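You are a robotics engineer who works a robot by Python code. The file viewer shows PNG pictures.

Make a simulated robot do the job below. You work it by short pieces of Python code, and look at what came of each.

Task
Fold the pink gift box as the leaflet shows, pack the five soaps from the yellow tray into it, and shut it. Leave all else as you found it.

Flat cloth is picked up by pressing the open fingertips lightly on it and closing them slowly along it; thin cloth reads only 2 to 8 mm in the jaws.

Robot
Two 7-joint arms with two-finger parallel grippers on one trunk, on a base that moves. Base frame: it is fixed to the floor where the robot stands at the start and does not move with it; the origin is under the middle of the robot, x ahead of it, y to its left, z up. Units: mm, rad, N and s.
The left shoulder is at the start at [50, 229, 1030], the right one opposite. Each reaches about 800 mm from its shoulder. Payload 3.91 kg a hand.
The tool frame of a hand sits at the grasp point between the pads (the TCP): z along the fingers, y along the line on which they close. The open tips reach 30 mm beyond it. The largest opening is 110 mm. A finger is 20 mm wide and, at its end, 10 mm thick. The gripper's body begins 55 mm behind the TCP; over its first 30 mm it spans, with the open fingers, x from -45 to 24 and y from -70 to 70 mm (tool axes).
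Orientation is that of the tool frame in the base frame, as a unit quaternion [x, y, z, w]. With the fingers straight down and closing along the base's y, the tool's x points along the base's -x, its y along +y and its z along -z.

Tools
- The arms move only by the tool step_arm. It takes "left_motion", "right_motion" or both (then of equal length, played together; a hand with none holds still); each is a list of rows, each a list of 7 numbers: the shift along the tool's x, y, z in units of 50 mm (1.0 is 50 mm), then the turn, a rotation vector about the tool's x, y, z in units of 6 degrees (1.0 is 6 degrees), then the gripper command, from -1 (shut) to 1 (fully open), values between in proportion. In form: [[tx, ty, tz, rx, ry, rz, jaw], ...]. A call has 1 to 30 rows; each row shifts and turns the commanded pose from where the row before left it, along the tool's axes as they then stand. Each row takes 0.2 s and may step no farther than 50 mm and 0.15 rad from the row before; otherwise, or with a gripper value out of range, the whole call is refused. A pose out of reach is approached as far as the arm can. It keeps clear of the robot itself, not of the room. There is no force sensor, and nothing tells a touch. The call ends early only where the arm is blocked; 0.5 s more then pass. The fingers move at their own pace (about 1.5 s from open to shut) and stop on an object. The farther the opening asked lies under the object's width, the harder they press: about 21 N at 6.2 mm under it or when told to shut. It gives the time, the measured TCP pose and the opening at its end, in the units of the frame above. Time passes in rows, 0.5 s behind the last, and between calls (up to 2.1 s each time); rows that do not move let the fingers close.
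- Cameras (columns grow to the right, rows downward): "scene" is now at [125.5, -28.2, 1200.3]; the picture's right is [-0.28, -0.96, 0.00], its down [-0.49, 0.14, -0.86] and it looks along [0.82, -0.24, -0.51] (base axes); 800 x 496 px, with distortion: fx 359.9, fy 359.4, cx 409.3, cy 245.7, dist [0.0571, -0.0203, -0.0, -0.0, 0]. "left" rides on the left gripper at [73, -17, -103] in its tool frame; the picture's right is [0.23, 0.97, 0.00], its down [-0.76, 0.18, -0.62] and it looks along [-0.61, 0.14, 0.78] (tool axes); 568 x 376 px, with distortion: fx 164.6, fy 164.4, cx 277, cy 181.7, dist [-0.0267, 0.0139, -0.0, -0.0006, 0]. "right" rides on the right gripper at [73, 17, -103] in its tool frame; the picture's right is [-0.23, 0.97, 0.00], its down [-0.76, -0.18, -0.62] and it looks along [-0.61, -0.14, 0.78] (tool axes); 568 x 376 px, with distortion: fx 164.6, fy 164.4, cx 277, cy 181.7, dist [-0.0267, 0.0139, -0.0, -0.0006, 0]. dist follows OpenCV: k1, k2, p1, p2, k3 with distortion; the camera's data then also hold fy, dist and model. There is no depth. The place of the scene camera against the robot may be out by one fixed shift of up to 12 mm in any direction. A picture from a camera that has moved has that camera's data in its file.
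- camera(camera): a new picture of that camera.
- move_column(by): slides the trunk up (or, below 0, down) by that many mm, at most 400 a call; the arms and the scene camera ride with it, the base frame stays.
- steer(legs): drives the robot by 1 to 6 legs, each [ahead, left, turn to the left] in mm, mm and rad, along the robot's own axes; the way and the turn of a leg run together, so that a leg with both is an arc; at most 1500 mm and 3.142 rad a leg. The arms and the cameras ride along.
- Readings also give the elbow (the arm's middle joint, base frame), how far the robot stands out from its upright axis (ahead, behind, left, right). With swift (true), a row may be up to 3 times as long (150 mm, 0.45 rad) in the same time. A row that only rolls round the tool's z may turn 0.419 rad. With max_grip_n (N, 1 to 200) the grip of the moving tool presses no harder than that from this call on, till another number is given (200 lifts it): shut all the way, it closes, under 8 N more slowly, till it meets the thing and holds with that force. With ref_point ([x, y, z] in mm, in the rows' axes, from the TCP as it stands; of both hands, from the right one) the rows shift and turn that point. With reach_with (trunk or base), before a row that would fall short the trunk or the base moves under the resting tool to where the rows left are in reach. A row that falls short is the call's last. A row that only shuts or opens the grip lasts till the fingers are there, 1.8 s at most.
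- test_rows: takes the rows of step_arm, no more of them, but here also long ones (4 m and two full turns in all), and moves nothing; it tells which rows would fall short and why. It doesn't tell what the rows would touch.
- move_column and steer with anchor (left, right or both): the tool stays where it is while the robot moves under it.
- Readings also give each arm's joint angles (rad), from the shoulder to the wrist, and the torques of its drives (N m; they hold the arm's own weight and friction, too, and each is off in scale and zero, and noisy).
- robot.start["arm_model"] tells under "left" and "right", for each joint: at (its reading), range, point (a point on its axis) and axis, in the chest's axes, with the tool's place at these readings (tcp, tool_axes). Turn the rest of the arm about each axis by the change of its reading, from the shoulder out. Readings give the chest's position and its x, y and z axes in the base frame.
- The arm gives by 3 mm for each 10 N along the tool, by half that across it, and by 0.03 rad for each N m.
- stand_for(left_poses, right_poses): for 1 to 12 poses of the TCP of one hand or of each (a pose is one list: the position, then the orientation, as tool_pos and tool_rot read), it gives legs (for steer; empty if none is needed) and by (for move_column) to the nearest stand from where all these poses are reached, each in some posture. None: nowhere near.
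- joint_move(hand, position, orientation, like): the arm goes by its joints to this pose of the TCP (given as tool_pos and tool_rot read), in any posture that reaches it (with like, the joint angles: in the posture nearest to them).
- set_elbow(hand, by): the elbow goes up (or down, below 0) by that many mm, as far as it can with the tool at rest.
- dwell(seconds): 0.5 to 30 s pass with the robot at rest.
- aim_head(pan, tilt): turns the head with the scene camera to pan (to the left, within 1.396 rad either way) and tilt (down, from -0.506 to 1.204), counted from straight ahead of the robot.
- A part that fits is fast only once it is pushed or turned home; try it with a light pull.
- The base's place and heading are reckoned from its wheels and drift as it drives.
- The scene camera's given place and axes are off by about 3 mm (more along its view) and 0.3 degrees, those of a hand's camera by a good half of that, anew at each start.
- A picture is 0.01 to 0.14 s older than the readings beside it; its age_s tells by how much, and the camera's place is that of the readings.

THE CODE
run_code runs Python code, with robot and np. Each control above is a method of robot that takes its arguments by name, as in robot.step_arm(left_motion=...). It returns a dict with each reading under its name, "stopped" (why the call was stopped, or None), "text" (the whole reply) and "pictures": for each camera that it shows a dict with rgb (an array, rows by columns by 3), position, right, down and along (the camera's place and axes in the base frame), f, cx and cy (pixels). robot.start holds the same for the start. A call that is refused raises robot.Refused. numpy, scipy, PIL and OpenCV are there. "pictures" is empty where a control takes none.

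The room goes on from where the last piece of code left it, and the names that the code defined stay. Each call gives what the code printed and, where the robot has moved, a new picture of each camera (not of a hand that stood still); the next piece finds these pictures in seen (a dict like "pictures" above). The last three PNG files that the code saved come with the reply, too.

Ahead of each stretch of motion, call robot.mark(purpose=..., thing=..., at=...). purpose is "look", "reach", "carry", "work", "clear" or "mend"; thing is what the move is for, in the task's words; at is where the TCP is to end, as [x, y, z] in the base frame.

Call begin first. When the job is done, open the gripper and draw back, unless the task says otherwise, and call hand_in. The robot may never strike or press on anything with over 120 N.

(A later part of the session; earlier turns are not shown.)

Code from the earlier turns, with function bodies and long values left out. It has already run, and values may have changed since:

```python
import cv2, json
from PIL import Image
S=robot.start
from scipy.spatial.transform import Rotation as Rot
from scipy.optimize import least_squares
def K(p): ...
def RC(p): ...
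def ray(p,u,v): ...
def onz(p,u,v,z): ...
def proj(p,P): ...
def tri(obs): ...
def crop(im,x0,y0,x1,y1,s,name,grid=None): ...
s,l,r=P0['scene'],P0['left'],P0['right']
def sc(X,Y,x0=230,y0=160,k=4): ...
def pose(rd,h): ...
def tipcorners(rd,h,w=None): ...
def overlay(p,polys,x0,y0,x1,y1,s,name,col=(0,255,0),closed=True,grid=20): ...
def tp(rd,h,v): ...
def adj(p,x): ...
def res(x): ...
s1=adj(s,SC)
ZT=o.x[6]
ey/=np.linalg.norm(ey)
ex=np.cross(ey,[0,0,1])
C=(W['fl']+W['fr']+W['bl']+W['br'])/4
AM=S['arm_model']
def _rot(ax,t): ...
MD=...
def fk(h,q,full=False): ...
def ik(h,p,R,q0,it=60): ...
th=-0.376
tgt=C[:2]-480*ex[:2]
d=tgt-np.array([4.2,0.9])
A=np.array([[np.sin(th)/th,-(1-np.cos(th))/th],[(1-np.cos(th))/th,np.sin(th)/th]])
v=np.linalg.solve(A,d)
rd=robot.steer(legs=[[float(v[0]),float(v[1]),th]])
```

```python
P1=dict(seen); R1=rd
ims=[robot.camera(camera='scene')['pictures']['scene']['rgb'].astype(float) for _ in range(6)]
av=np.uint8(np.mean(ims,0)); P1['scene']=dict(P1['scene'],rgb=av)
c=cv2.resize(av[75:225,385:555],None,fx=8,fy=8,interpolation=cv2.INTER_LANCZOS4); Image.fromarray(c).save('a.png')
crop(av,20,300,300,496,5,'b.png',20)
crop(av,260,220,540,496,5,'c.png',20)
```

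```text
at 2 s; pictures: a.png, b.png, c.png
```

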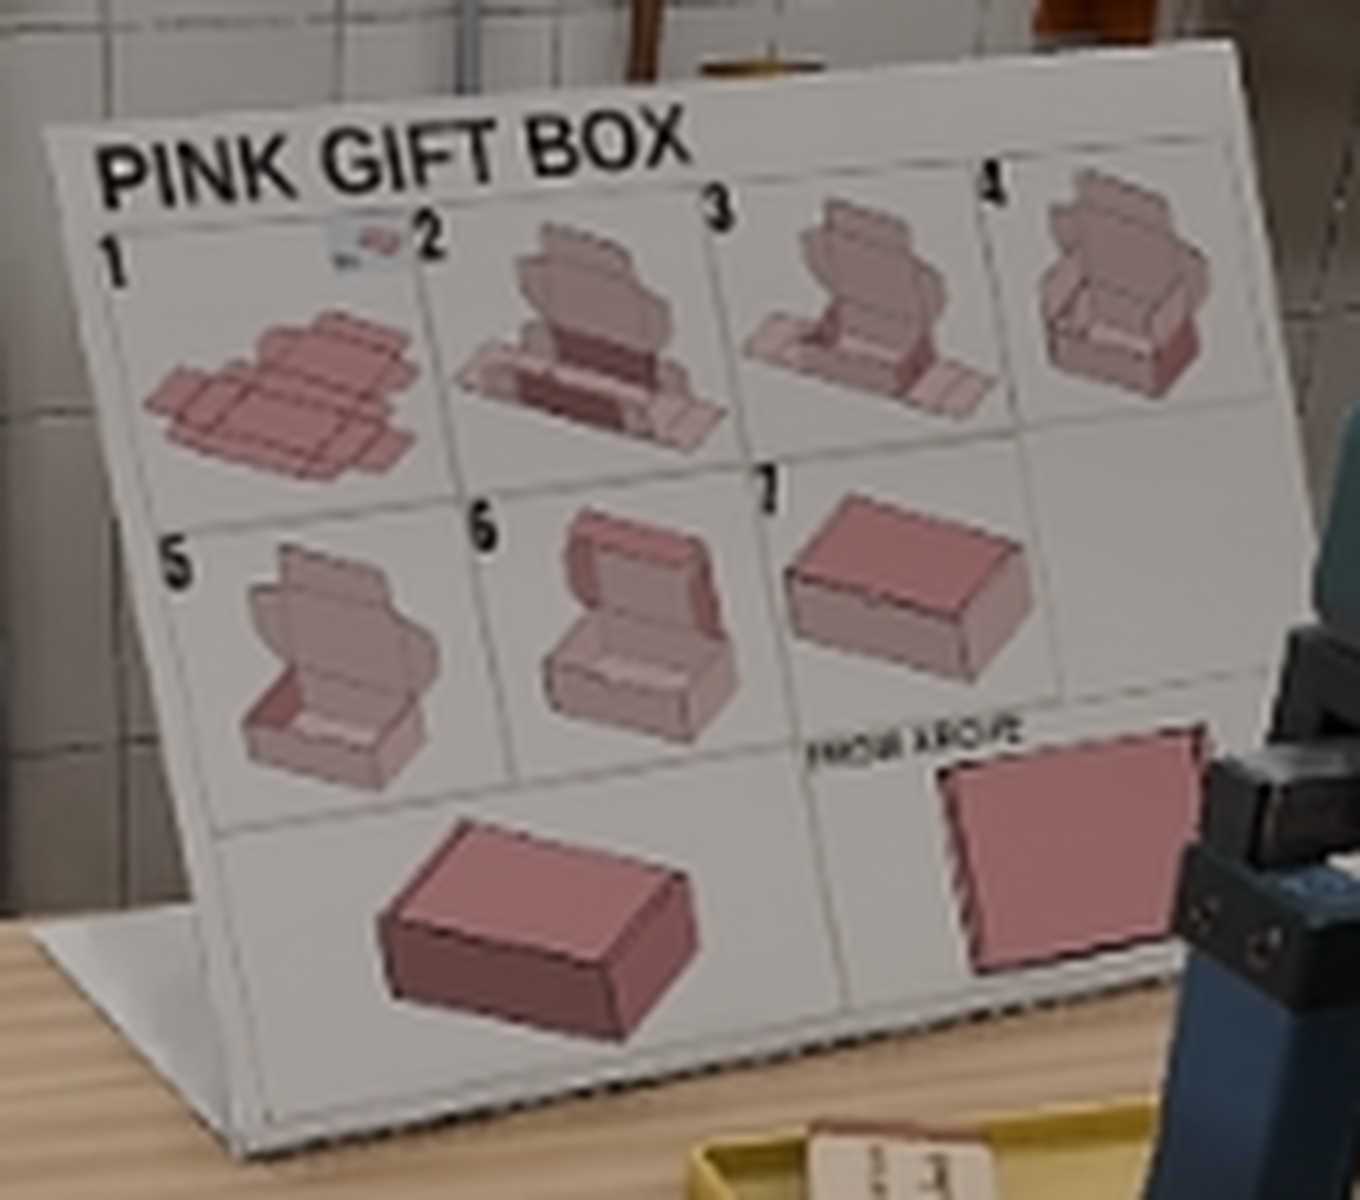

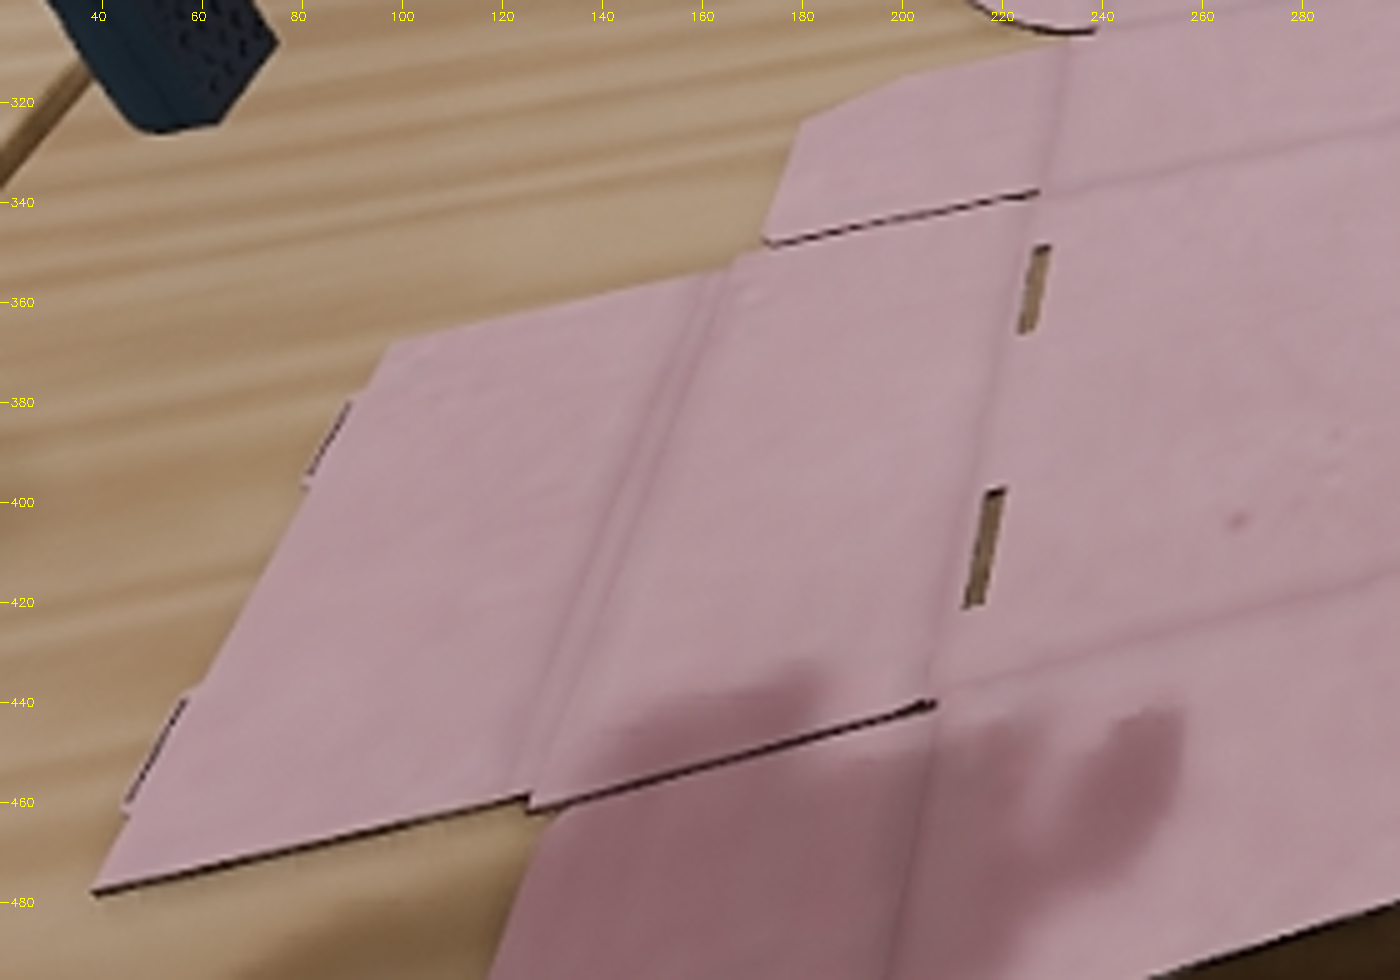

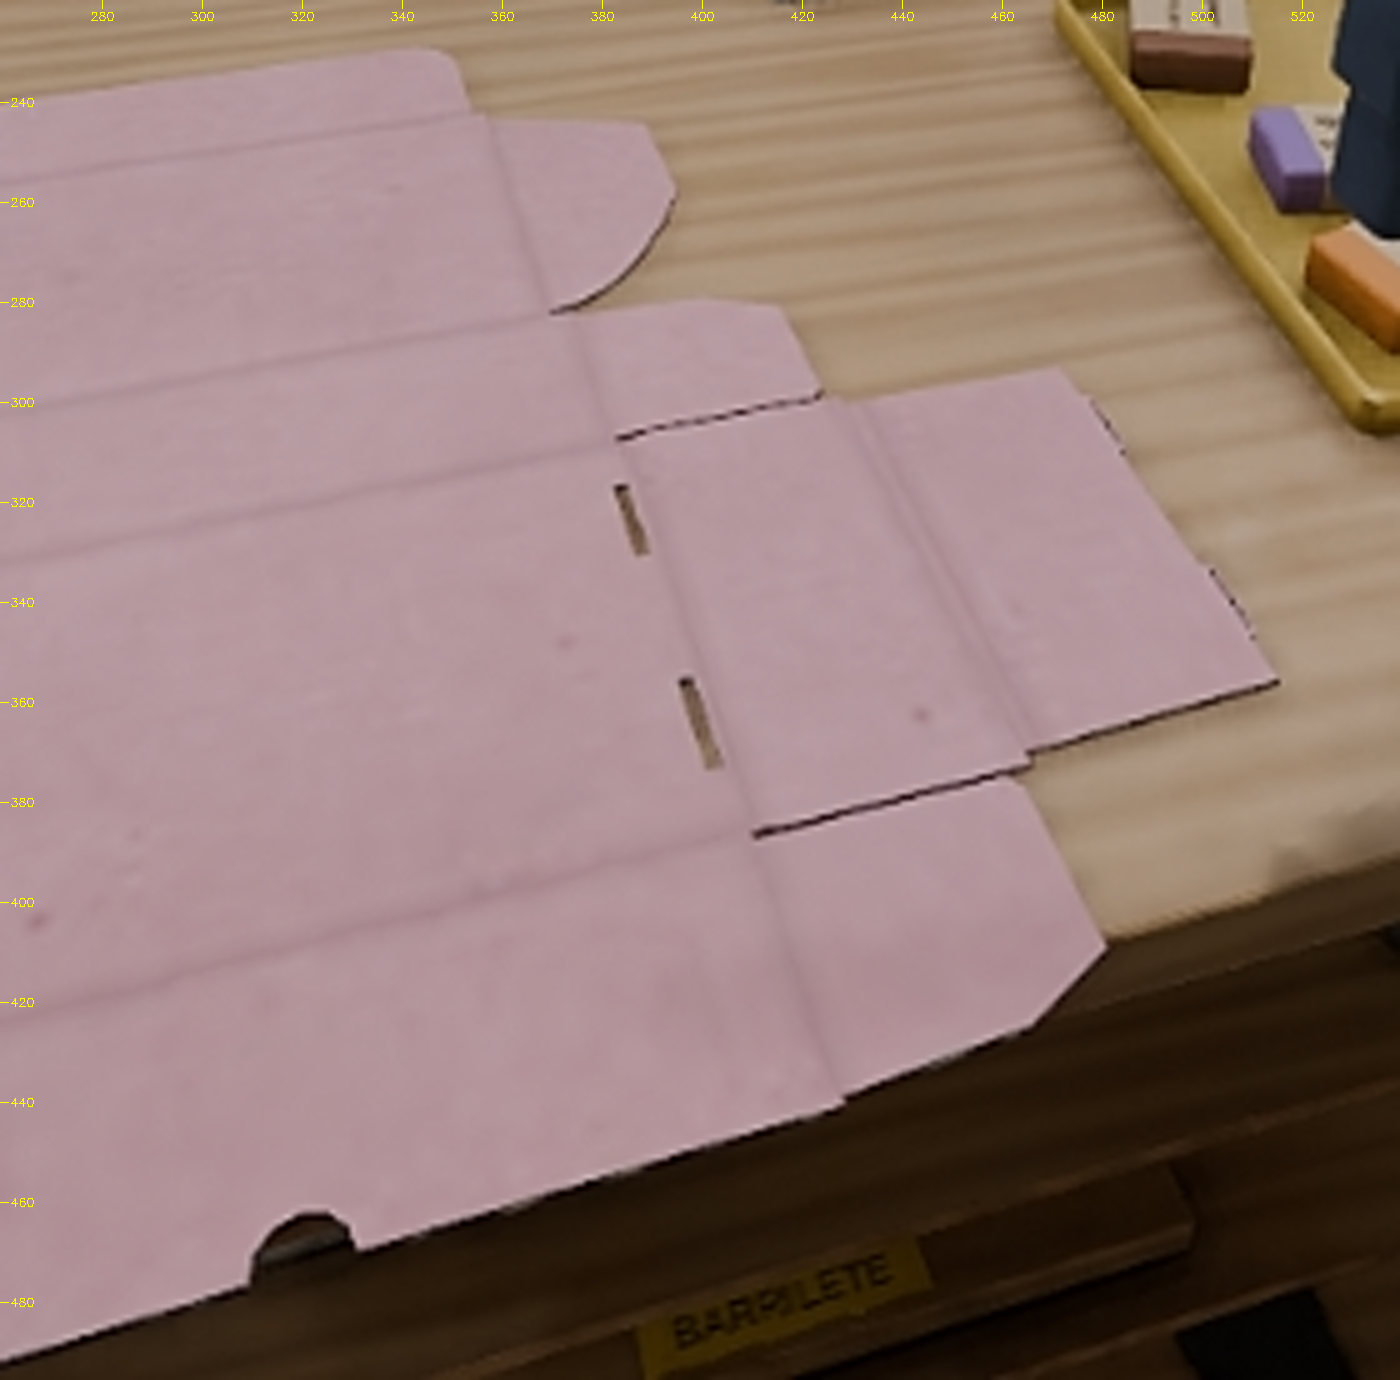

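```python
crop(P1['left'],30,0,200,150,8,'a.png',10)
crop(P1['left'],200,30,370,210,7,'b.png',10)
crop(P1['right'],285,0,568,215,5,'c.png',20)
```

```text
at 2 s; pictures: a.png, b.png, c.png
```

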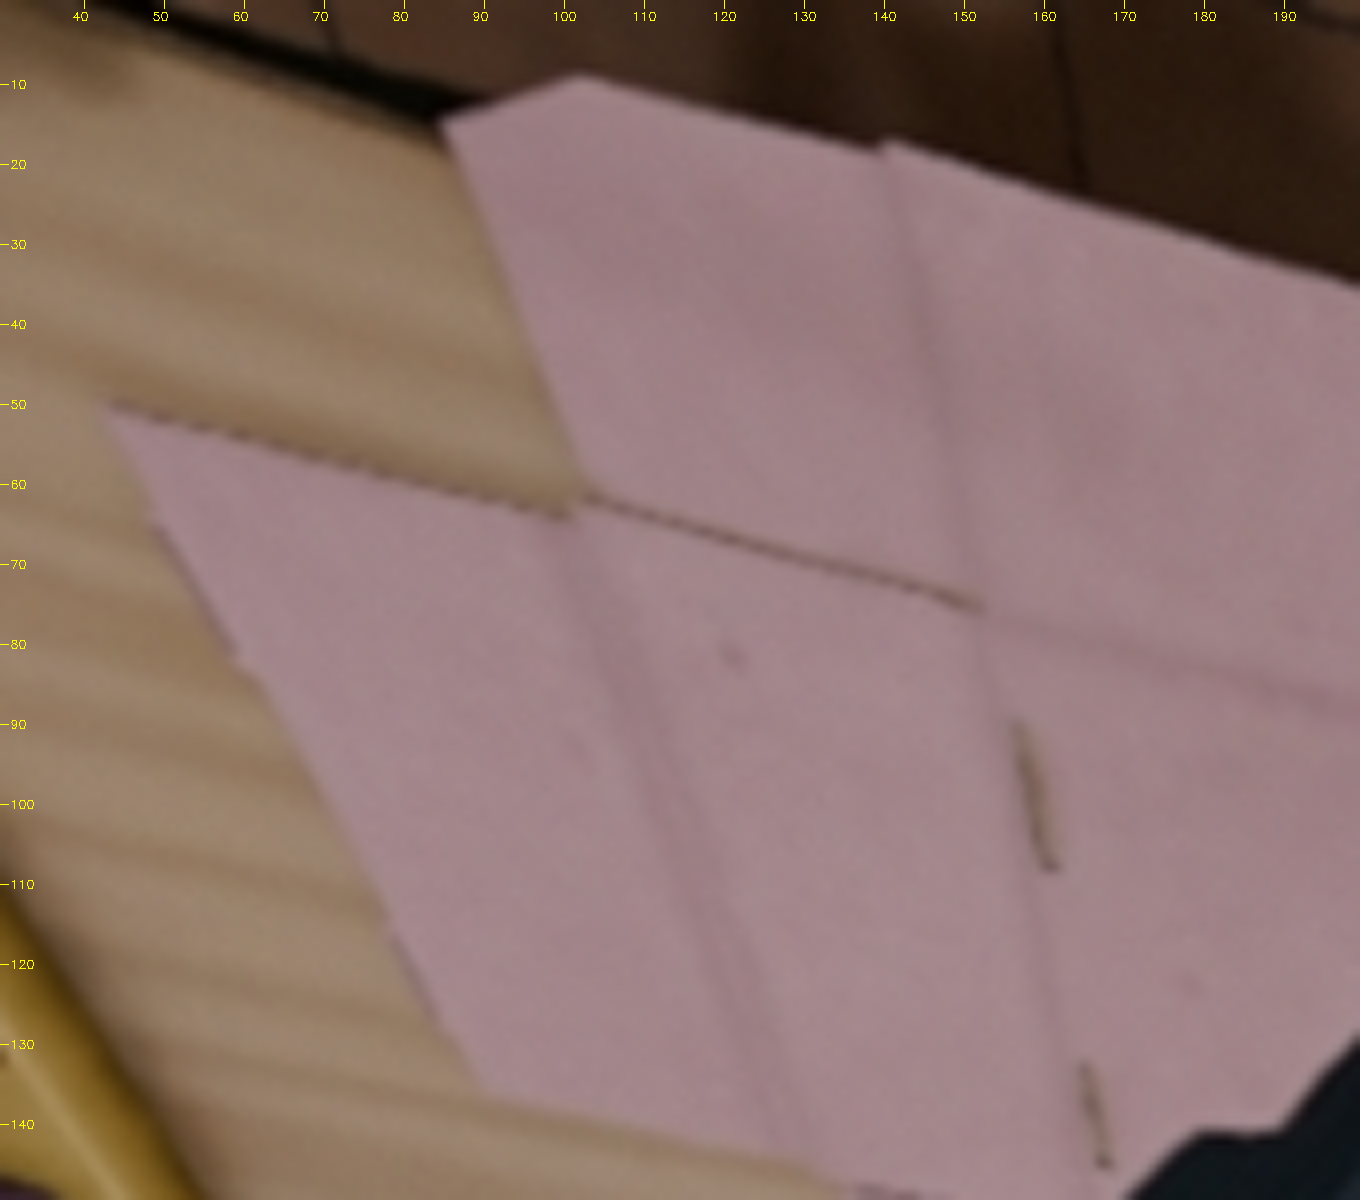

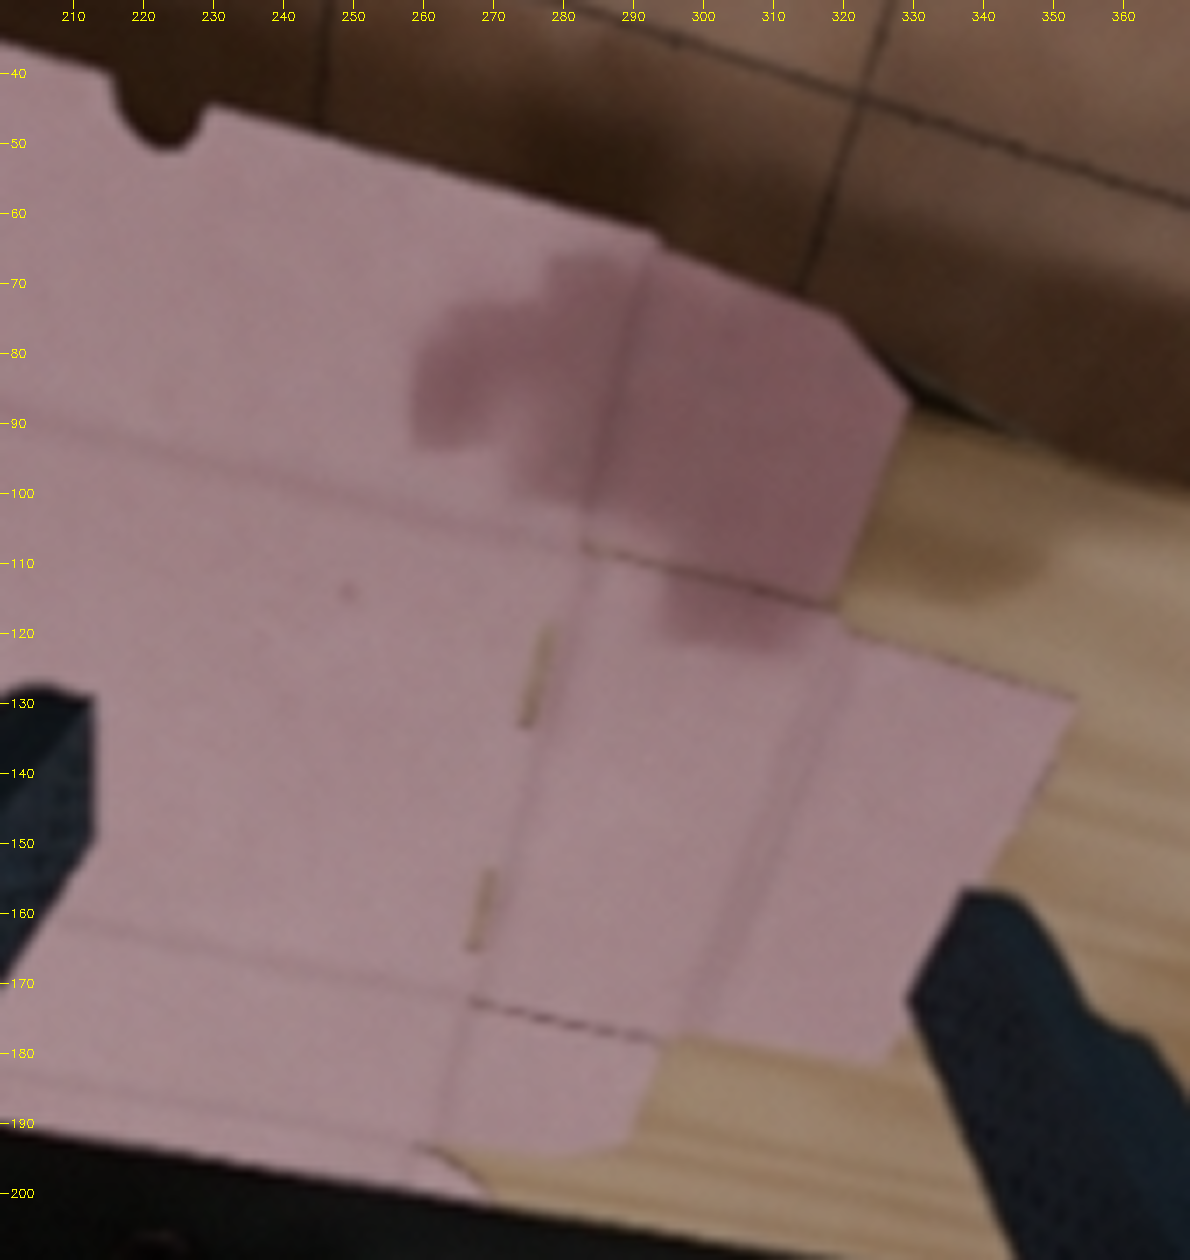

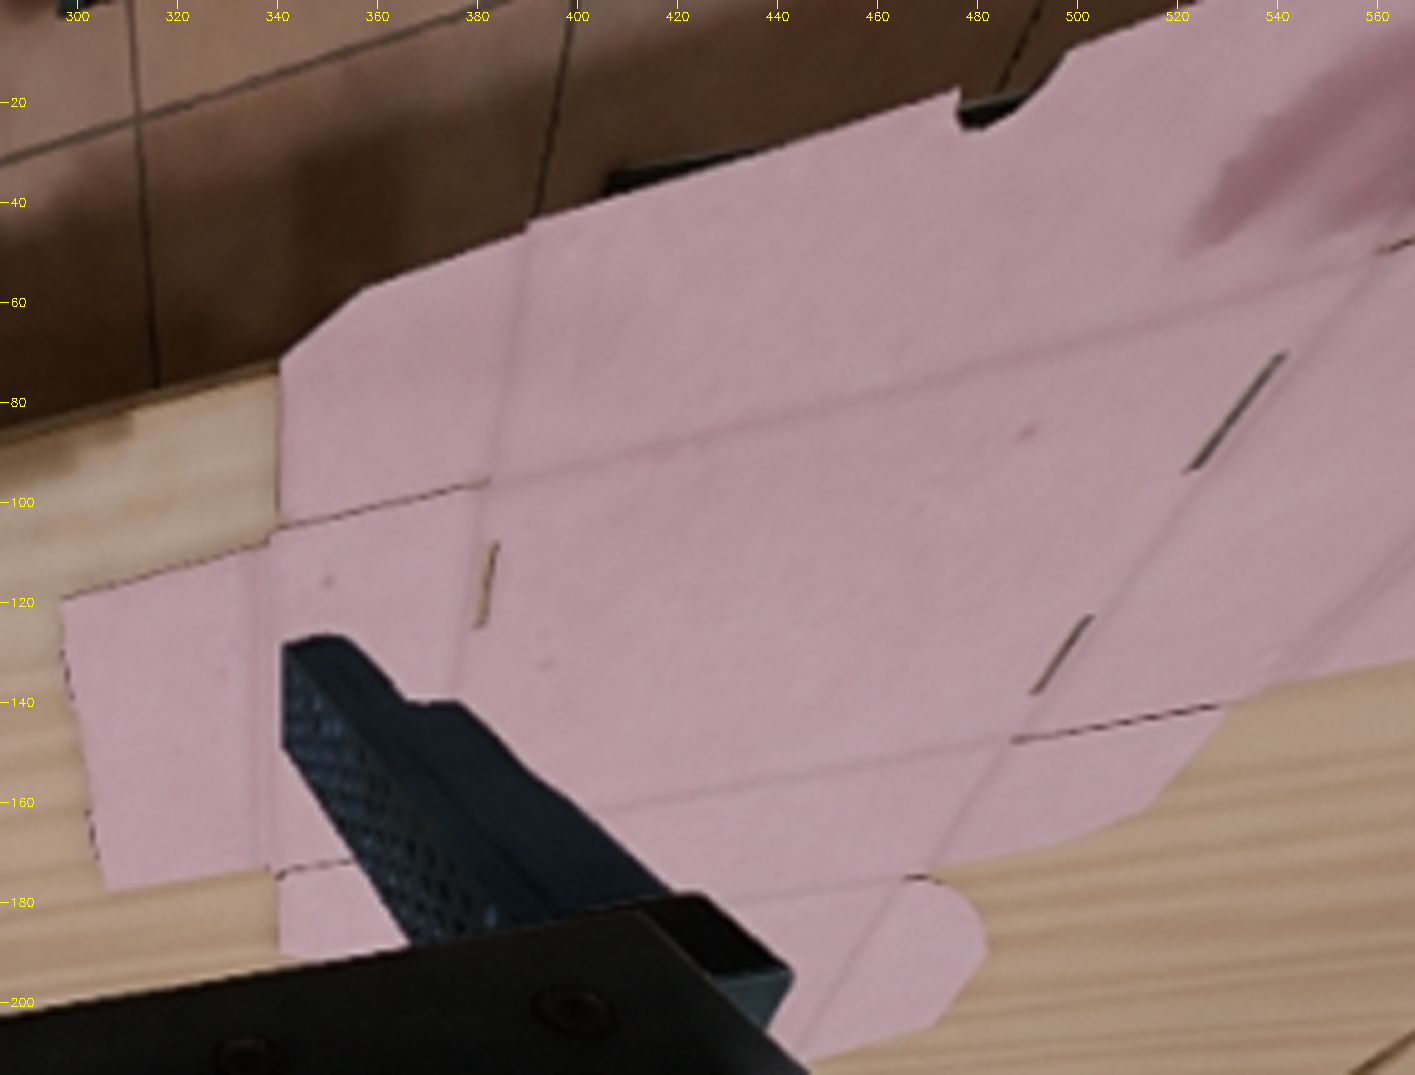

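```python
def U(x0,y0,k): return lambda X,Y:(x0+(X+.5)/k-.5,y0+(Y+.5)/k-.5)
sb,sc_,la,lb,rc=U(20,300,5),U(260,220,5),U(30,0,8),U(200,30,7),U(285,0,5)
F=dict(rin_f=(sc_(1279,679),la(100,403),rc(61,599)),rin_b=(sc_(1060,366),la(487,1095),rc(107,889)),
 sfr=(sc_(755,834),la(982,608),rc(489,483)),sfl=(sb(935,705),lb(582,547),rc(1378,252)),sbl=(sb(1038,192),lb(470,1001),rc(1012,741)),
 lin_f=(sb(93,890),lb(1078,700),None),lin_b=(sb(390,344),lb(884,1063),None),sp1=(sb(1238,521),lb(349,593),rc(1026,432)),
 sp2=(sc_(922,715),la(734,657),rc(327,581)),sp3=(sc_(565,642),la(1189,984),rc(546,664)),ear1=(sc_(1107,944),la(438,122),rc(280,358)),
 ear2=(sc_(1032,1025),la(580,73),rc(366,288)),fwr=(sc_(845,1105),la(884,139),rc(527,222)),nr=(sc_(357,1251),lb(110,73),rc(960,87)),
 nl=(sc_(250,1286),lb(210,102),rc(1069,50)),earbl=(sb(802,121),lb(628,1140),rc(1145,808)))
def adjc(p,x,Rm):
    # shift x[:3] in mount frame Rm (columns), rotation x[3:6] in camera frame
    q=dict(p); R=RC(p); q['position']=np.array(p['position'])+Rm@x[:3]
    u,_,vt=np.linalg.svd(R); R=u@vt
    q['right'],q['down'],q['along']=Rot.from_rotvec(x[3:6]).as_matrix()@R; return q
def chestR(rd): return np.array(rd['chest axes']).T
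tipL=[([10,-55,30],(213.2,129)),([-10,-55,30],(213.2,149.5)),([10,55,30],(337,156.3)),([-10,55,30],(328.8,172.3))]
tipR=[([10,-55,30],(215,156)),([-10,-55,30],(223.3,172.5)),([10,55,30],(340.8,128.3)),([-10,55,30],(340.8,149))]
tipS=[('left',[-10,55,30],(75.2,308.3)),('left',[10,55,30],(63.2,324.3)),('right',[-10,65,30],(526.5,258)),('right',[10,55,30],(545.5,266)),('right',[-10,-55,30],(625.5,240.3)),('right',[10,-55,30],(639.5,249.2))]
keys=list(F)
def cams(x):
    return [adjc(P1['scene'],x[0:6],chestR(R1)),adjc(P1['left'],x[6:12],pose(R1,'left')[1]),adjc(P1['right'],x[12:18],pose(R1,'right')[1])]
def res(x):
    cs=cams(x);e=[]
    for i,k in enumerate(keys):
        P=[x[19+2*i],x[20+2*i],x[18]]
        for c,uv in zip(cs,F[k]):
            if uv: e+=list((proj(c,P)[0]-uv)/.4)
    for v,uv in tipL: e+=list((proj(cs[1],tp(R1,'left',v))[0]-uv)/.7)
    for v,uv in tipR: e+=list((proj(cs[2],tp(R1,'right',v))[0]-uv)/.7)
    for h,v,uv in tipS: e+=list((proj(cs[0],tp(R1,h,v))[0]-uv)/1.2)
    e+=list(x[:3]/8)+list(x[3:6]/.005)+list(x[6:9]/2)+list(x[9:12]/.005)+list(x[12:15]/2)+list(x[15:18]/.005)
    return np.array(e)
x0=np.r_[np.zeros(18),804,np.ravel([onz(P1['left'],*F[k][1],804)[:2] for k in keys])]
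o=least_squares(res,x0); x=o.x
print(x[:6],x[6:12],x[12:18],x[18],np.sqrt(np.mean(o.fun**2)))
print(np.sqrt(np.diag(np.linalg.inv(o.jac.T@o.jac)))[:19])
print(o.fun[-46:-18])
CAL=dict(scene=x[:6].copy(),left=x[6:12].copy(),right=x[12:18].copy()); ZT=x[18]
W={k:np.array([x[19+2*i],x[20+2*i],ZT]) for i,k in enumerate(keys)}
ey=W['lin_f']+W['lin_b']-W['rin_f']-W['rin_b']; ey/=np.linalg.norm(ey); ex=np.cross(ey,[0,0,1])
C=(W['lin_f']+W['lin_b']+W['rin_f']+W['rin_b'])/4
print(C,np.arctan2(ex[1],ex[0]))
def ab(v): return np.round([(v-C)@ex,(v-C)@ey],1)
for k,v in W.items(): print(k,ab(v))
cs=cams(x)
for k,uv in dict(sbr=sc_(617,439),slotRf1=sc_(714,769),slotRf2=sc_(686,679),slotRb1=sc_(642,553),slotRb2=sc_(621,486),cr1f=sc_(1030,762),cr2f=sc_(1012,756),cr1b=sc_(842,402),cr2b=sc_(866,400),
   tabRf1=sc_(1255,640),tabRf2=sc_(1213,568),earbr1=sc_(823,392),earbr2=sc_(779,306),earbr3=sc_(705,297),bwr=sc_(572,316),lidr0=sc_(550,313),lidr1=sc_(487,115),flap1=sc_(647,123),flap2=sc_(676,190),flap3=sc_(630,270),tuck0=sc_(472,113),tuck1=sc_(455,60),tuck2=sc_(420,48),
   cr1l=sb(530,800),cr2l=sb(505,795),tabL=sb(122,805),bwl=sb(1070,42),edge1=sc_(1115,942),edge2=sc_(1399,862),lidcr=sc_(5,180),bwcr=sc_(5,410),bcr=sc_(5,562),fcr=sc_(5,1020)).items():
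    print(k,ab(onz(cs[0],*uv,ZT)))
print('edge L',ab(onz(cs[1],*lb(1189,493),ZT-2)),ab(onz(cs[1],*la(440,150),ZT-2)),ab(onz(cs[2],*rc(5,447),ZT-2)),ab(onz(cs[2],*rc(275,372),ZT-2)))
```

```text
[ 0.194  0.722 -8.884  0.009 -0.    -0.005] [-3.282  1.187  0.375 -0.     0.002 -0.003] [-2.417  0.666  3.018  0.001  0.005 -0.002] 800.1483519902545 0.6205182810367356
[0.758 1.234 0.885 0.003 0.003 0.001 0.569 0.48  0.591 0.003 0.002 0.001 0.539 0.432 0.604 0.003 0.002 0.002 0.936]
[ 0.597  0.044  0.807  1.092 -0.248 -1.233 -1.277  0.624 -0.322 -1.014  1.286  0.536 -0.579 -1.137 -0.543  0.456  0.176 -1.215 -0.431 -0.162 -0.281 -0.542
  0.872  0.352 -0.969 -0.328 -0.054 -0.009]
[ 749.857 -154.735  800.148] -0.37462984748898404
rin_f [ -71. -269.]
rin_b [  71.  -269.2]
sfr [ -77.9 -116.1]
sfl [-78.1 116. ]
sbl [ 78.5 115.5]
lin_f [-70.4 269.1]
lin_b [ 70.4 269.1]
sp1 [-51.5  55.4]
sp2 [ -55.4 -170.3]
sp3 [ -2.6 -82.9]
ear1 [-131.5 -188.2]
ear2 [-144.6 -162.4]
fwr [-149.6 -115.7]
nr [-149.6  -10.6]
nl [-149.7   10.9]
earbl [130.3 187.3]
sbr [  77.3 -115.6]
slotRf1 [ -56.4 -111.6]
slotRf2 [ -25.3 -112.1]
slotRb1 [  25.1 -111.6]
slotRb2 [  55.3 -112. ]
cr1f [ -77.7 -192. ]
cr2f [ -74.6 -188.2]
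cr1b [  73.8 -191.7]
cr2b [  72.5 -199.7]
tabRf1 [ -56.8 -270.1]
tabRf2 [ -28.6 -272.6]
earbr1 [  80.6 -187.2]
earbr2 [ 130.5 -187.1]
earbr3 [ 143.3 -163.1]
bwr [ 146.  -114.7]
lidr0 [ 150.  -107.6]
lidr1 [ 293.6 -108.3]
flap1 [ 267.8 -171.5]
flap2 [ 214.6 -170.5]
flap3 [ 167.3 -140.9]
tuck0 [ 297.1 -102.5]
tuck1 [ 345.1 -102.4]
tuck2 [360.7 -89. ]
cr1l [-75.5 192.2]
cr2l [-72.8 197.5]
tabL [-51.9 272.4]
bwl [146.2 114.7]
edge1 [-130.8 -190.1]
edge2 [-130.2 -267.3]
lidcr [298.4  82.4]
bwcr [150.2  74.5]
bcr [76.9 70.4]
fcr [-75.5  61.4]
edge L [-128.6  270.4] [-127.4 -191.8] [-126.4 -279.7] [-128. -189.]
at 2 s; pictures: none, as the robot has not moved
```

```python
from scipy.spatial.transform import Slerp
TH=np.arctan2(ex[1],ex[0]); RB=Rot.from_euler('z',TH).as_matrix(); O=C.copy()   # fixed work frame: a ahead, b left, z up from the blank's top
def Wp(v): return O+RB@np.array(v,float)
def Bp(w): return RB.T@(np.array(w,float)-O)
D=np.pi/180
R0=np.array([[-1,0,0],[0,1,0],[0,0,-1.]]).T
def Rx(t): return _rot([1,0,0],t*D)
def Ry(t): return _rot([0,1,0],t*D)
def Rz(t): return _rot([0,0,1],t*D)
def ori(pitch=0,roll=0,yaw=0,spin=0):
    # pitch>0: fingers point ahead; roll>0: fingers point left; yaw about vertical; spin about vertical before tilting
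    return Rz(yaw)@Rx(roll)@Ry(-pitch)@Rz(spin)@R0
def at_tip(P,R,off=(0,0,30)): return np.array(P,float)-R@np.array(off,float)
def jaw(w): return float(np.clip(w/55-1,-1,1))
LAST=R1
def meas(h,rd=None):
    p,R=pose(rd or LAST,h); return Bp(p),RB.T@R
CMD={h:[*meas(h),110.] for h in('left','right')}
def seg(start,wps,v=40,w=.13):
    # wps: (p,R,width[,n]) -> list of poses, one per row
    out=[];p0,Ra,g0=start
    for wp in wps:
        p1,Rb,g1=wp[:3]; p1=np.array(p1,float); rv=Rot.from_matrix(Ra.T@Rb).as_rotvec()
        n=max(1,int(np.ceil(np.linalg.norm(p1-p0)/v-1e-6)),int(np.ceil(np.linalg.norm(rv)/w-1e-6)))
        if len(wp)>3: n=max(wp[3],int(np.ceil(np.linalg.norm(p1-p0)/49.5)),int(np.ceil(np.linalg.norm(rv)/.148)))
        for i in range(1,n+1):
            t=i/n; out.append((p0+(p1-p0)*t,Ra@Rot.from_rotvec(rv*t).as_matrix(),g0+(g1-g0)*t))
        p0,Ra,g0=p1,Rb,g1
    return out
def rows(start,ps):
    out=[];p0,Ra=start[:2]
    for p,R,g in ps:
        out.append([float(x) for x in np.r_[Ra.T@(p-p0)/50,Rot.from_matrix(Ra.T@R).as_rotvec()/(6*D),jaw(g)]]); p0,Ra=p,R
    return out
def pad(ps,n,st): return ps+[ps[-1] if ps else tuple(st)]*(n-len(ps))
def test(L=None,R=None):
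    for h,ps in(('left',L),('right',R)):
        if ps:
            q=ps if len(ps)<=30 else [ps[int(round(i))] for i in np.linspace(0,len(ps)-1,30)]
            print(h,len(ps),robot.test_rows(**{h+'_motion':rows(CMD[h],q)})['text'])
def simq(h,ps,rd=None,every=1,verbose=True):
    rd=rd or LAST; q=np.array(rd[h+'_joint angles']); Rc=chestR(rd); pc=np.array(rd['chest position']); out=[]
    for i,(p,R,g) in enumerate(ps):
        q,e=ik(h,Rc.T@(Wp(p)-pc),Rc.T@RB@R,q); out.append((q,e))
        if verbose and (i%every==0 or i==len(ps)-1 or e>.005):
            P=fk(h,q,True)[2]; print(i,q.round(2),round(e,3),'elbow',P[3].round(),'wrist',P[5].round())
    return out
print({h:(CMD[h][0],CMD[h][1]) for h in CMD}); print('chest',Bp(R1['chest position']))
RL=ori()
Lp=seg(CMD['left'],[(at_tip([35,55,40],RL),RL,0),(at_tip([35,55,6],RL),RL,0,2)])
RRf=ori(pitch=50,yaw=25)
TE=(-10,0,30)
Rp=seg(CMD['right'],[(at_tip([-175,-60,30],RRf,TE),RRf,0),(at_tip([-170,-60,-22],RRf,TE),RRf,0),(at_tip([-140,-60,-20],RRf,TE),RRf,0)])
test(Lp,Rp); simq('left',Lp,every=3); _=simq('right',Rp,every=3)
```

```text
{'left': (array([-86.619, 101.261, 229.652]), array([[-1.   , -0.005,  0.   ],
       [-0.005,  1.   ,  0.   ],
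       [ 0.   ,  0.   , -1.   ]])), 'right': (array([-110.455, -298.593,  217.252]), array([[-1.   , -0.005,  0.   ],
       [-0.005,  1.   ,  0.   ],
       [ 0.   ,  0.   , -1.   ]]))}
chest [-490.314   -6.968  229.452]
left 8 every row is in reach
right 11 right hand would fall short: row 4, 5, 6, 7, 8, 9, 10 (row 4: joint 4 at its end (1 is at the shoulder); short by 5.0 mm and 0.017 rad; the last pose is in reach with the trunk moved by 50.0 mm; with reach_with the robot looks for a place from which the rows are in reach)
0 [ 1.8   0.51 -1.34  1.72 -1.31  1.88 -1.87] 0.0 elbow [321. 365.  69.] wrist [424.  99. 164.]
3 [ 1.67  0.41 -1.44  1.52 -1.49  1.74 -2.02] 0.0 elbow [341. 334.  31.] wrist [485.  76.  84.]
6 [ 1.56  0.31 -1.51  1.33 -1.59  1.62 -2.13] 0.0 elbow [351. 305.  -1.] wrist [526.  60.  14.]
7 [ 1.54  0.31 -1.53  1.33 -1.61  1.59 -2.13] 0.0 elbow [351. 305.  -9.] wrist [526.  60.  -3.]
0 [-0.29  2.23  0.58  2.1  -0.98  1.33 -2.41] 0.0 elbow [ 122. -467.  186.] wrist [ 347. -270.  155.]
3 [-0.4   2.29  0.66  2.48 -1.44  0.9  -1.96] 0.043 elbow [ 147. -453.  191.] wrist [ 271. -204.   78.]
4 [-0.62  2.35  0.82  2.48 -1.68  0.91 -1.75] 0.135 elbow [ 193. -439.  178.] wrist [ 272. -177.   55.]
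5 [-0.9   2.44  1.01  2.48 -1.97  1.03 -1.53] 0.208 elbow [ 251. -417.  144.] wrist [ 267. -142.   23.]
6 [-1.12  2.54  1.07  2.48 -2.28  1.15 -1.38] 0.257 elbow [ 293. -391.  106.] wrist [ 257. -119.  -17.]
7 [-1.12  2.54  0.92  2.48 -2.58  1.04 -1.28] 0.326 elbow [ 293. -393.  103.] wrist [ 260. -134.  -47.]
8 [-1.12  2.54  0.8   2.48 -2.72  0.99 -1.21] 0.321 elbow [ 293. -394.  102.] wrist [ 260. -148.  -69.]
9 [-1.12  2.54  0.7   2.48 -2.83  0.96 -1.15] 0.32 elbow [ 293. -395.  100.] wrist [ 258. -161.  -85.]
10 [-1.12  2.54  0.72  2.48 -2.83  0.97 -1.15] 0.238 elbow [ 293. -395.  100.] wrist [ 258. -159.  -83.]
at 2 s; pictures: scene
```

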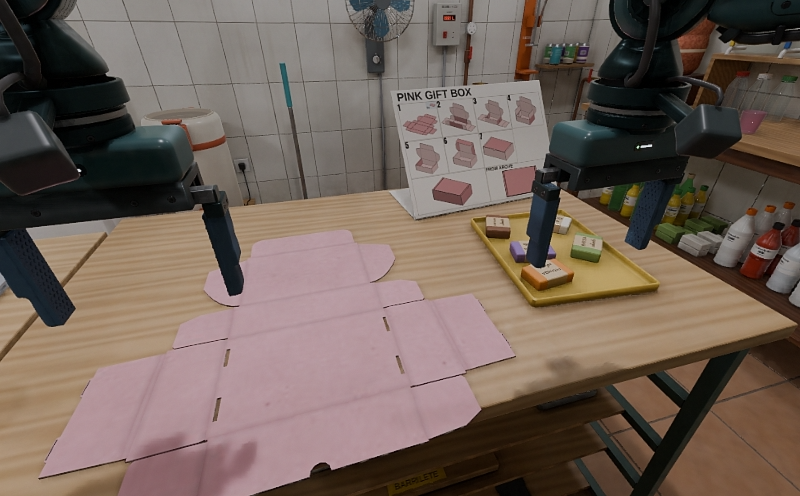

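```python
rng=np.random.default_rng(0)
def tochest(p,R,dz=0,rd=None,dx=0):
    rd=rd or LAST; Rc=chestR(rd); pc=np.array(rd['chest position'])+[0,0,dz]
    return Rc.T@(Wp(p)-pc)-[dx,0,0],Rc.T@RB@R
def sols(h,p,R,dz=0,n=60,dx=0):
    m=MD[h]; pc,Rc=tochest(p,R,dz,dx=dx); out=[]
    for i in range(n):
        q,e=ik(h,pc,Rc,rng.uniform(m['rng'][:,0],m['rng'][:,1]),80)
        if e<2e-3: out.append((min((q-m['rng'][:,0]).min(),(m['rng'][:,1]-q).min()),q))
    out.sort(key=lambda t:-t[0]); return out
def show(h,p,R,dz=0,k=6,n=60,dx=0):
    for mg,q in sols(h,p,R,dz,n,dx)[:k]:
        P=fk(h,q,True)[2]; print('  ',round(mg,2),q.round(2),'elbow',P[3].round(),'wrist',P[5].round())
RRf=ori(pitch=45,yaw=25)
for dz in(90,):
    print('front low');show('right',at_tip([-165,-60,-22],RRf,TE),RRf,dz,10)
    print('front end');show('right',at_tip([-45,-60,48],RRf,TE),RRf,dz)
    print('flap');show('right',[150,-116,30],ori(roll=3),dz)
    print('side');show('right',[-70,-110,90],ori(),dz)
    print('soap');show('right',[100,-450,30],ori(),dz)
```

```text
front low
   0.1 [ 1.42  0.42 -2.39  2.41 -0.01 -1.44  2.03] elbow [ 333. -342.  -59.] wrist [ 177. -122. -193.]
   0.1 [ 0.36  0.72 -1.35  2.41 -0.17 -1.35  1.07] elbow [ 141. -419. -228.] wrist [ 177. -122. -193.]
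   0.1 [ 0.08  0.64 -1.08  2.41 -0.19 -1.3   0.83] elbow [  81. -400. -258.] wrist [ 177. -122. -193.]
   0.1 [ 0.21  0.69 -1.2   2.41 -0.18 -1.32  0.94] elbow [ 109. -411. -245.] wrist [ 177. -122. -193.]
   0.1 [ 0.26  0.7  -1.25  2.41 -0.18 -1.33  0.98] elbow [ 120. -414. -240.] wrist [ 177. -122. -193.]
   0.1 [-0.23  0.44 -0.77  2.41 -0.21 -1.23  0.47] elbow [  -1. -347. -283.] wrist [ 177. -122. -193.]
   0.1 [ 0.55  0.74 -1.54  2.41 -0.15 -1.37  1.21] elbow [ 178. -423. -206.] wrist [ 177. -122. -193.]
   0.1 [-0.67 -0.3  -0.35  2.41 -0.12 -1.08 -0.48] elbow [-119. -132. -242.] wrist [ 177. -122. -193.]
   0.1 [ 0.33  0.71 -1.32  2.41 -0.17 -1.34  1.04] elbow [ 134. -417. -232.] wrist [ 177. -122. -193.]
   0.1 [ 0.88  0.71 -1.86  2.41 -0.11 -1.4   1.47] elbow [ 238. -415. -162.] wrist [ 177. -123. -193.]
front end
   0.25 [ 1.73  0.56 -2.23  2.26  0.37 -1.03  1.79] elbow [ 320. -380.   31.] wrist [ 297. -123. -123.]
   0.25 [ 1.54  0.66 -2.03  2.26  0.39 -1.1   1.59] elbow [ 306. -404.  -16.] wrist [ 297. -123. -123.]
   0.25 [ 1.79  0.52 -2.29  2.26  0.36 -1.    1.86] elbow [ 323. -370.   47.] wrist [ 297. -123. -123.]
   0.25 [ 1.74  0.55 -2.24  2.26  0.37 -1.02  1.81] elbow [ 320. -378.   35.] wrist [ 297. -123. -123.]
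   0.25 [ 0.84  0.7  -1.28  2.26  0.35 -1.31  1.03] elbow [ 238. -415. -163.] wrist [ 297. -123. -123.]
   0.25 [ 0.13  0.17 -0.52  2.26  0.1  -1.51  0.19] elbow [ 107. -271. -302.] wrist [ 297. -123. -123.]
flap
   0.32 [ 1.43 -0.   -1.74  0.36  1.73 -1.36  0.36] elbow [ 357. -208.  -46.] wrist [ 639. -121. -100.]
   0.32 [ 1.31 -0.03 -1.05  0.36  1.04 -1.49  0.33] elbow [ 352. -204.  -69.] wrist [ 639. -121. -100.]
   0.32 [ 1.39 -0.   -1.5   0.36  1.49 -1.41  0.36] elbow [ 355. -208.  -54.] wrist [ 640. -121. -100.]
   0.32 [ 1.31 -0.03 -1.    0.35  0.99 -1.49  0.33] elbow [ 352. -202.  -70.] wrist [ 640. -121. -100.]
   0.32 [ 1.3  -0.04 -0.94  0.35  0.94 -1.5   0.32] elbow [ 351. -201.  -71.] wrist [ 640. -121. -100.]
   0.32 [ 1.51 -0.04 -2.2   0.35  2.2  -1.29  0.32] elbow [ 358. -201.  -31.] wrist [ 640. -121. -100.]
side
   0.63 [ 1.76  0.55 -1.93  1.88  1.65 -1.28  1.29] elbow [ 320. -376.   45.] wrist [ 420. -105.  -39.]
   0.63 [ 1.72  0.56 -1.88  1.88  1.63 -1.31  1.29] elbow [ 320. -378.   36.] wrist [ 420. -105.  -39.]
   0.62 [ 1.64  0.58 -1.79  1.88  1.58 -1.39  1.3 ] elbow [ 320. -383.   16.] wrist [ 420. -105.  -39.]
   0.54 [ 1.55  0.59 -1.68  1.88  1.52 -1.47  1.29] elbow [ 318. -386.   -7.] wrist [ 420. -105.  -39.]
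   0.48 [ 1.49  0.6  -1.6   1.88 -1.66  1.52 -1.85] elbow [ 317. -387.  -23.] wrist [ 420. -105.  -39.]
   0.47 [ 1.9   0.5  -2.1   1.88 -1.39  1.15 -1.87] elbow [ 319. -361.   81.] wrist [ 420. -105.  -39.]
soap
   0.63 [ 1.4   0.71 -1.6   0.68  1.6  -1.38 -0.03] elbow [ 295. -416.  -43.] wrist [ 588. -445.  -99.]
   0.62 [ 1.52  0.69 -1.95  0.68  1.87 -1.29 -0.04] elbow [ 300. -412.  -21.] wrist [ 588. -445.  -99.]
   0.55 [ 1.3   0.7  -1.31  0.68  1.38 -1.46 -0.03] elbow [ 292. -414.  -62.] wrist [ 588. -445.  -99.]
   0.53 [ 1.28  0.69 -1.25  0.68  1.33 -1.48 -0.04] elbow [ 291. -413.  -66.] wrist [ 589. -445.  -99.]
   0.52 [ 1.55  0.68 -2.05  0.68  1.96 -1.26 -0.06] elbow [ 302. -410.  -14.] wrist [ 589. -445.  -99.]
   0.51 [ 1.55  0.68 -2.05  0.68  1.96 -1.26 -0.05] elbow [ 302. -410.  -14.] wrist [ 588. -445.  -99.]
at 2 s; pictures: none, as the robot has not moved
```

```python
def show2(h,p,R,dz=90,dx=0):
    ss=sols(h,p,R,dz,70,dx)
    for sg in(1,-1):
        c=[(mg,q) for mg,q in ss if np.sign(q[5])==sg and q[1]<1.57 and q[1]>0.15 and q[2]<0]
        for mg,q in c[:2]:
            P=fk(h,q,True)[2]; print('  ',sg,round(mg,2),q.round(2),'elbow',P[3].round(),'wrist',P[5].round())
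for nm,P,R in [('pin',[35,55,0],ori()),('pin tilt',[-100,90,0],ori(roll=-40)),('lift',[-138,230,-15],ori(pitch=35,roll=-25)),('push',[-75,180,40],ori(roll=-45)),('over',[-75,110,40],ori()),('front pinch',[-150,30,45],ori(spin=90)),('front pinch',[-150,30,45],ori(spin=-90))]:
    print(nm); show2('left',at_tip(P,R),R)
```

```text
pin
   1 0.67 [ 1.51  0.27 -1.81  1.27 -1.55  1.31 -2.14] elbow [353. 294. -22.] wrist [526.  60. -99.]
   1 0.66 [ 1.48  0.28 -1.75  1.27 -1.6   1.35 -2.14] elbow [352. 296. -32.] wrist [526.  60. -99.]
   -1 0.58 [ 1.4   0.29 -1.62  1.27  1.44 -1.43  0.99] elbow [348. 299. -54.] wrist [525.  60. -99.]
   -1 0.48 [ 1.3   0.29 -1.46  1.27  1.31 -1.52  0.97] elbow [342. 298. -80.] wrist [526.  60. -99.]
pin tilt
   1 0.55 [ 1.45  0.95 -1.94  1.96 -1.26  0.61 -2.44] elbow [244. 470. -30.] wrist [ 391.  237. -151.]
   1 0.55 [ 0.97  0.97 -1.34  1.96 -1.51  0.9  -2.36] elbow [ 211.  473. -105.] wrist [ 391.  237. -151.]
   -1 0.55 [ 0.36  0.64 -0.51  1.96  1.3  -1.44  0.72] elbow [ 156.  406. -232.] wrist [ 391.  237. -151.]
   -1 0.55 [ 0.43  0.72 -0.62  1.96  1.36 -1.34  0.74] elbow [ 164.  424. -213.] wrist [ 391.  237. -151.]
lift
   1 0.12 [-0.44  1.26 -0.21  2.39 -2.59  0.69 -1.97] elbow [ 25. 523. -99.] wrist [ 227.  312. -171.]
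   1 0.12 [-0.44  1.27 -0.22  2.39 -2.6   0.68 -1.95] elbow [ 27. 523. -96.] wrist [ 227.  312. -171.]
   -1 0.12 [ 0.05  1.45 -0.78  2.39  0.35 -0.59  1.52] elbow [ 67. 535. -49.] wrist [ 227.  312. -171.]
   -1 0.12 [ 0.64  1.49 -1.4   2.39  0.28 -0.57  1.63] elbow [ 80. 536. -35.] wrist [ 227.  312. -171.]
push
   1 0.37 [ 0.32  0.68 -0.19  1.83 -1.64  1.63 -2.64] elbow [ 145.  421. -225.] wrist [ 417.  341. -124.]
   1 0.36 [ 0.39  0.85 -0.38  1.83 -1.5   1.45 -2.64] elbow [ 147.  457. -188.] wrist [ 417.  341. -124.]
   -1 0.68 [ 1.24  1.18 -1.56  1.83  2.13 -0.92  0.32] elbow [179. 508. -45.] wrist [ 417.  341. -124.]
   -1 0.68 [ 0.64  1.07 -0.8   1.83  1.85 -1.18  0.46] elbow [ 158.  494. -121.] wrist [ 417.  341. -124.]
over
   1 0.61 [ 1.62  0.61 -1.82  1.9  -1.61  1.35 -1.86] elbow [315. 391.   7.] wrist [416. 115. -59.]
   1 0.35 [ 1.93  0.48 -2.21  1.9  -1.38  1.04 -1.88] elbow [318. 358.  89.] wrist [416. 115. -59.]
   -1 0.61 [ 1.59  0.61 -1.79  1.9   1.52 -1.37  1.28] elbow [315. 392.   2.] wrist [416. 115. -59.]
   -1 0.61 [ 1.69  0.59 -1.91  1.9   1.58 -1.28  1.29] elbow [317. 386.  26.] wrist [416. 115. -59.]
front pinch
   1 0.47 [ 1.83  0.32 -2.01  2.04 -1.5   1.15  0.07] elbow [342. 310.  68.] wrist [340.  36. -54.]
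   1 0.41 [ 1.37  0.42 -1.56  2.04 -1.76  1.6   0.05] elbow [336. 336. -58.] wrist [340.  36. -54.]
front pinch
   -1 0.47 [ 1.51  0.41 -1.69  2.04  1.45 -1.47  0.07] elbow [341. 334. -21.] wrist [340.  36. -54.]
   -1 0.47 [ 1.88  0.3  -2.06  2.04  1.67 -1.09  0.07] elbow [340. 303.  83.] wrist [340.  36. -54.]
at 2 s; pictures: none, as the robot has not moved
```

```python
def quat(R): return [float(x) for x in Rot.from_matrix(RB@R).as_quat()]
def fl(v): return [float(x) for x in v]
def mark(purpose,thing,p): robot.mark(purpose=purpose,thing=thing,at=fl(Wp(p)))
def report(rd):
    print('t',rd['clock'],'stopped',rd['stopped'])
    for h in('left','right'):
        p,R=meas(h,rd); e=Rot.from_matrix(R@CMD[h][1].T).as_rotvec()/D
        print(h,'tcp',p.round(1),'err',(p-CMD[h][0]).round(1),'rot',e.round(1),'w',rd[h+'_gripper_width'],'q',np.round(rd[h+'_joint angles'],2),'tau',rd[h+'_joint torques'])
pR=at_tip([-180,-70,110],RRf,TE)
mark("reach","pink gift box: front wall",pR)
rd=robot.move_column(by=80)
rd=robot.aim_head(pan=0.0,tilt=0.85); LAST=rd
ss=[(np.abs(q-[1.2,0.7,-1.65,2.3,0.4,-1.0,1.4]).sum(),q) for mg,q in sols('right',pR,RRf,0,40)]; ss.sort(key=lambda t:t[0]); ql=ss[0][1]; print(ql)
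try:
    rd=robot.joint_move(hand='right',position=fl(Wp(pR)),orientation=quat(RRf),like=fl(ql)); LAST=rd
    print(rd['text'])
except robot.Refused as e: print('refused',e)
CMD={h:[*meas(h),110.] for h in('left','right')}
report(rd); print(pR)
```

```text
Traceback (most recent call last):
  File "code16", line 14, in <module>
    ss=[(np.abs(q-[1.2,0.7,-1.65,2.3,0.4,-1.0,1.4]).sum(),q) for mg,q in sols('right',pR,RRf,0,40)]; ss.sort(key=lambda t:t[0]); ql=ss[0][1]; print(ql)
                                                                                                                                    ~~^^^
IndexError: list index out of range
at 5 s; pictures: scene, right, left
```

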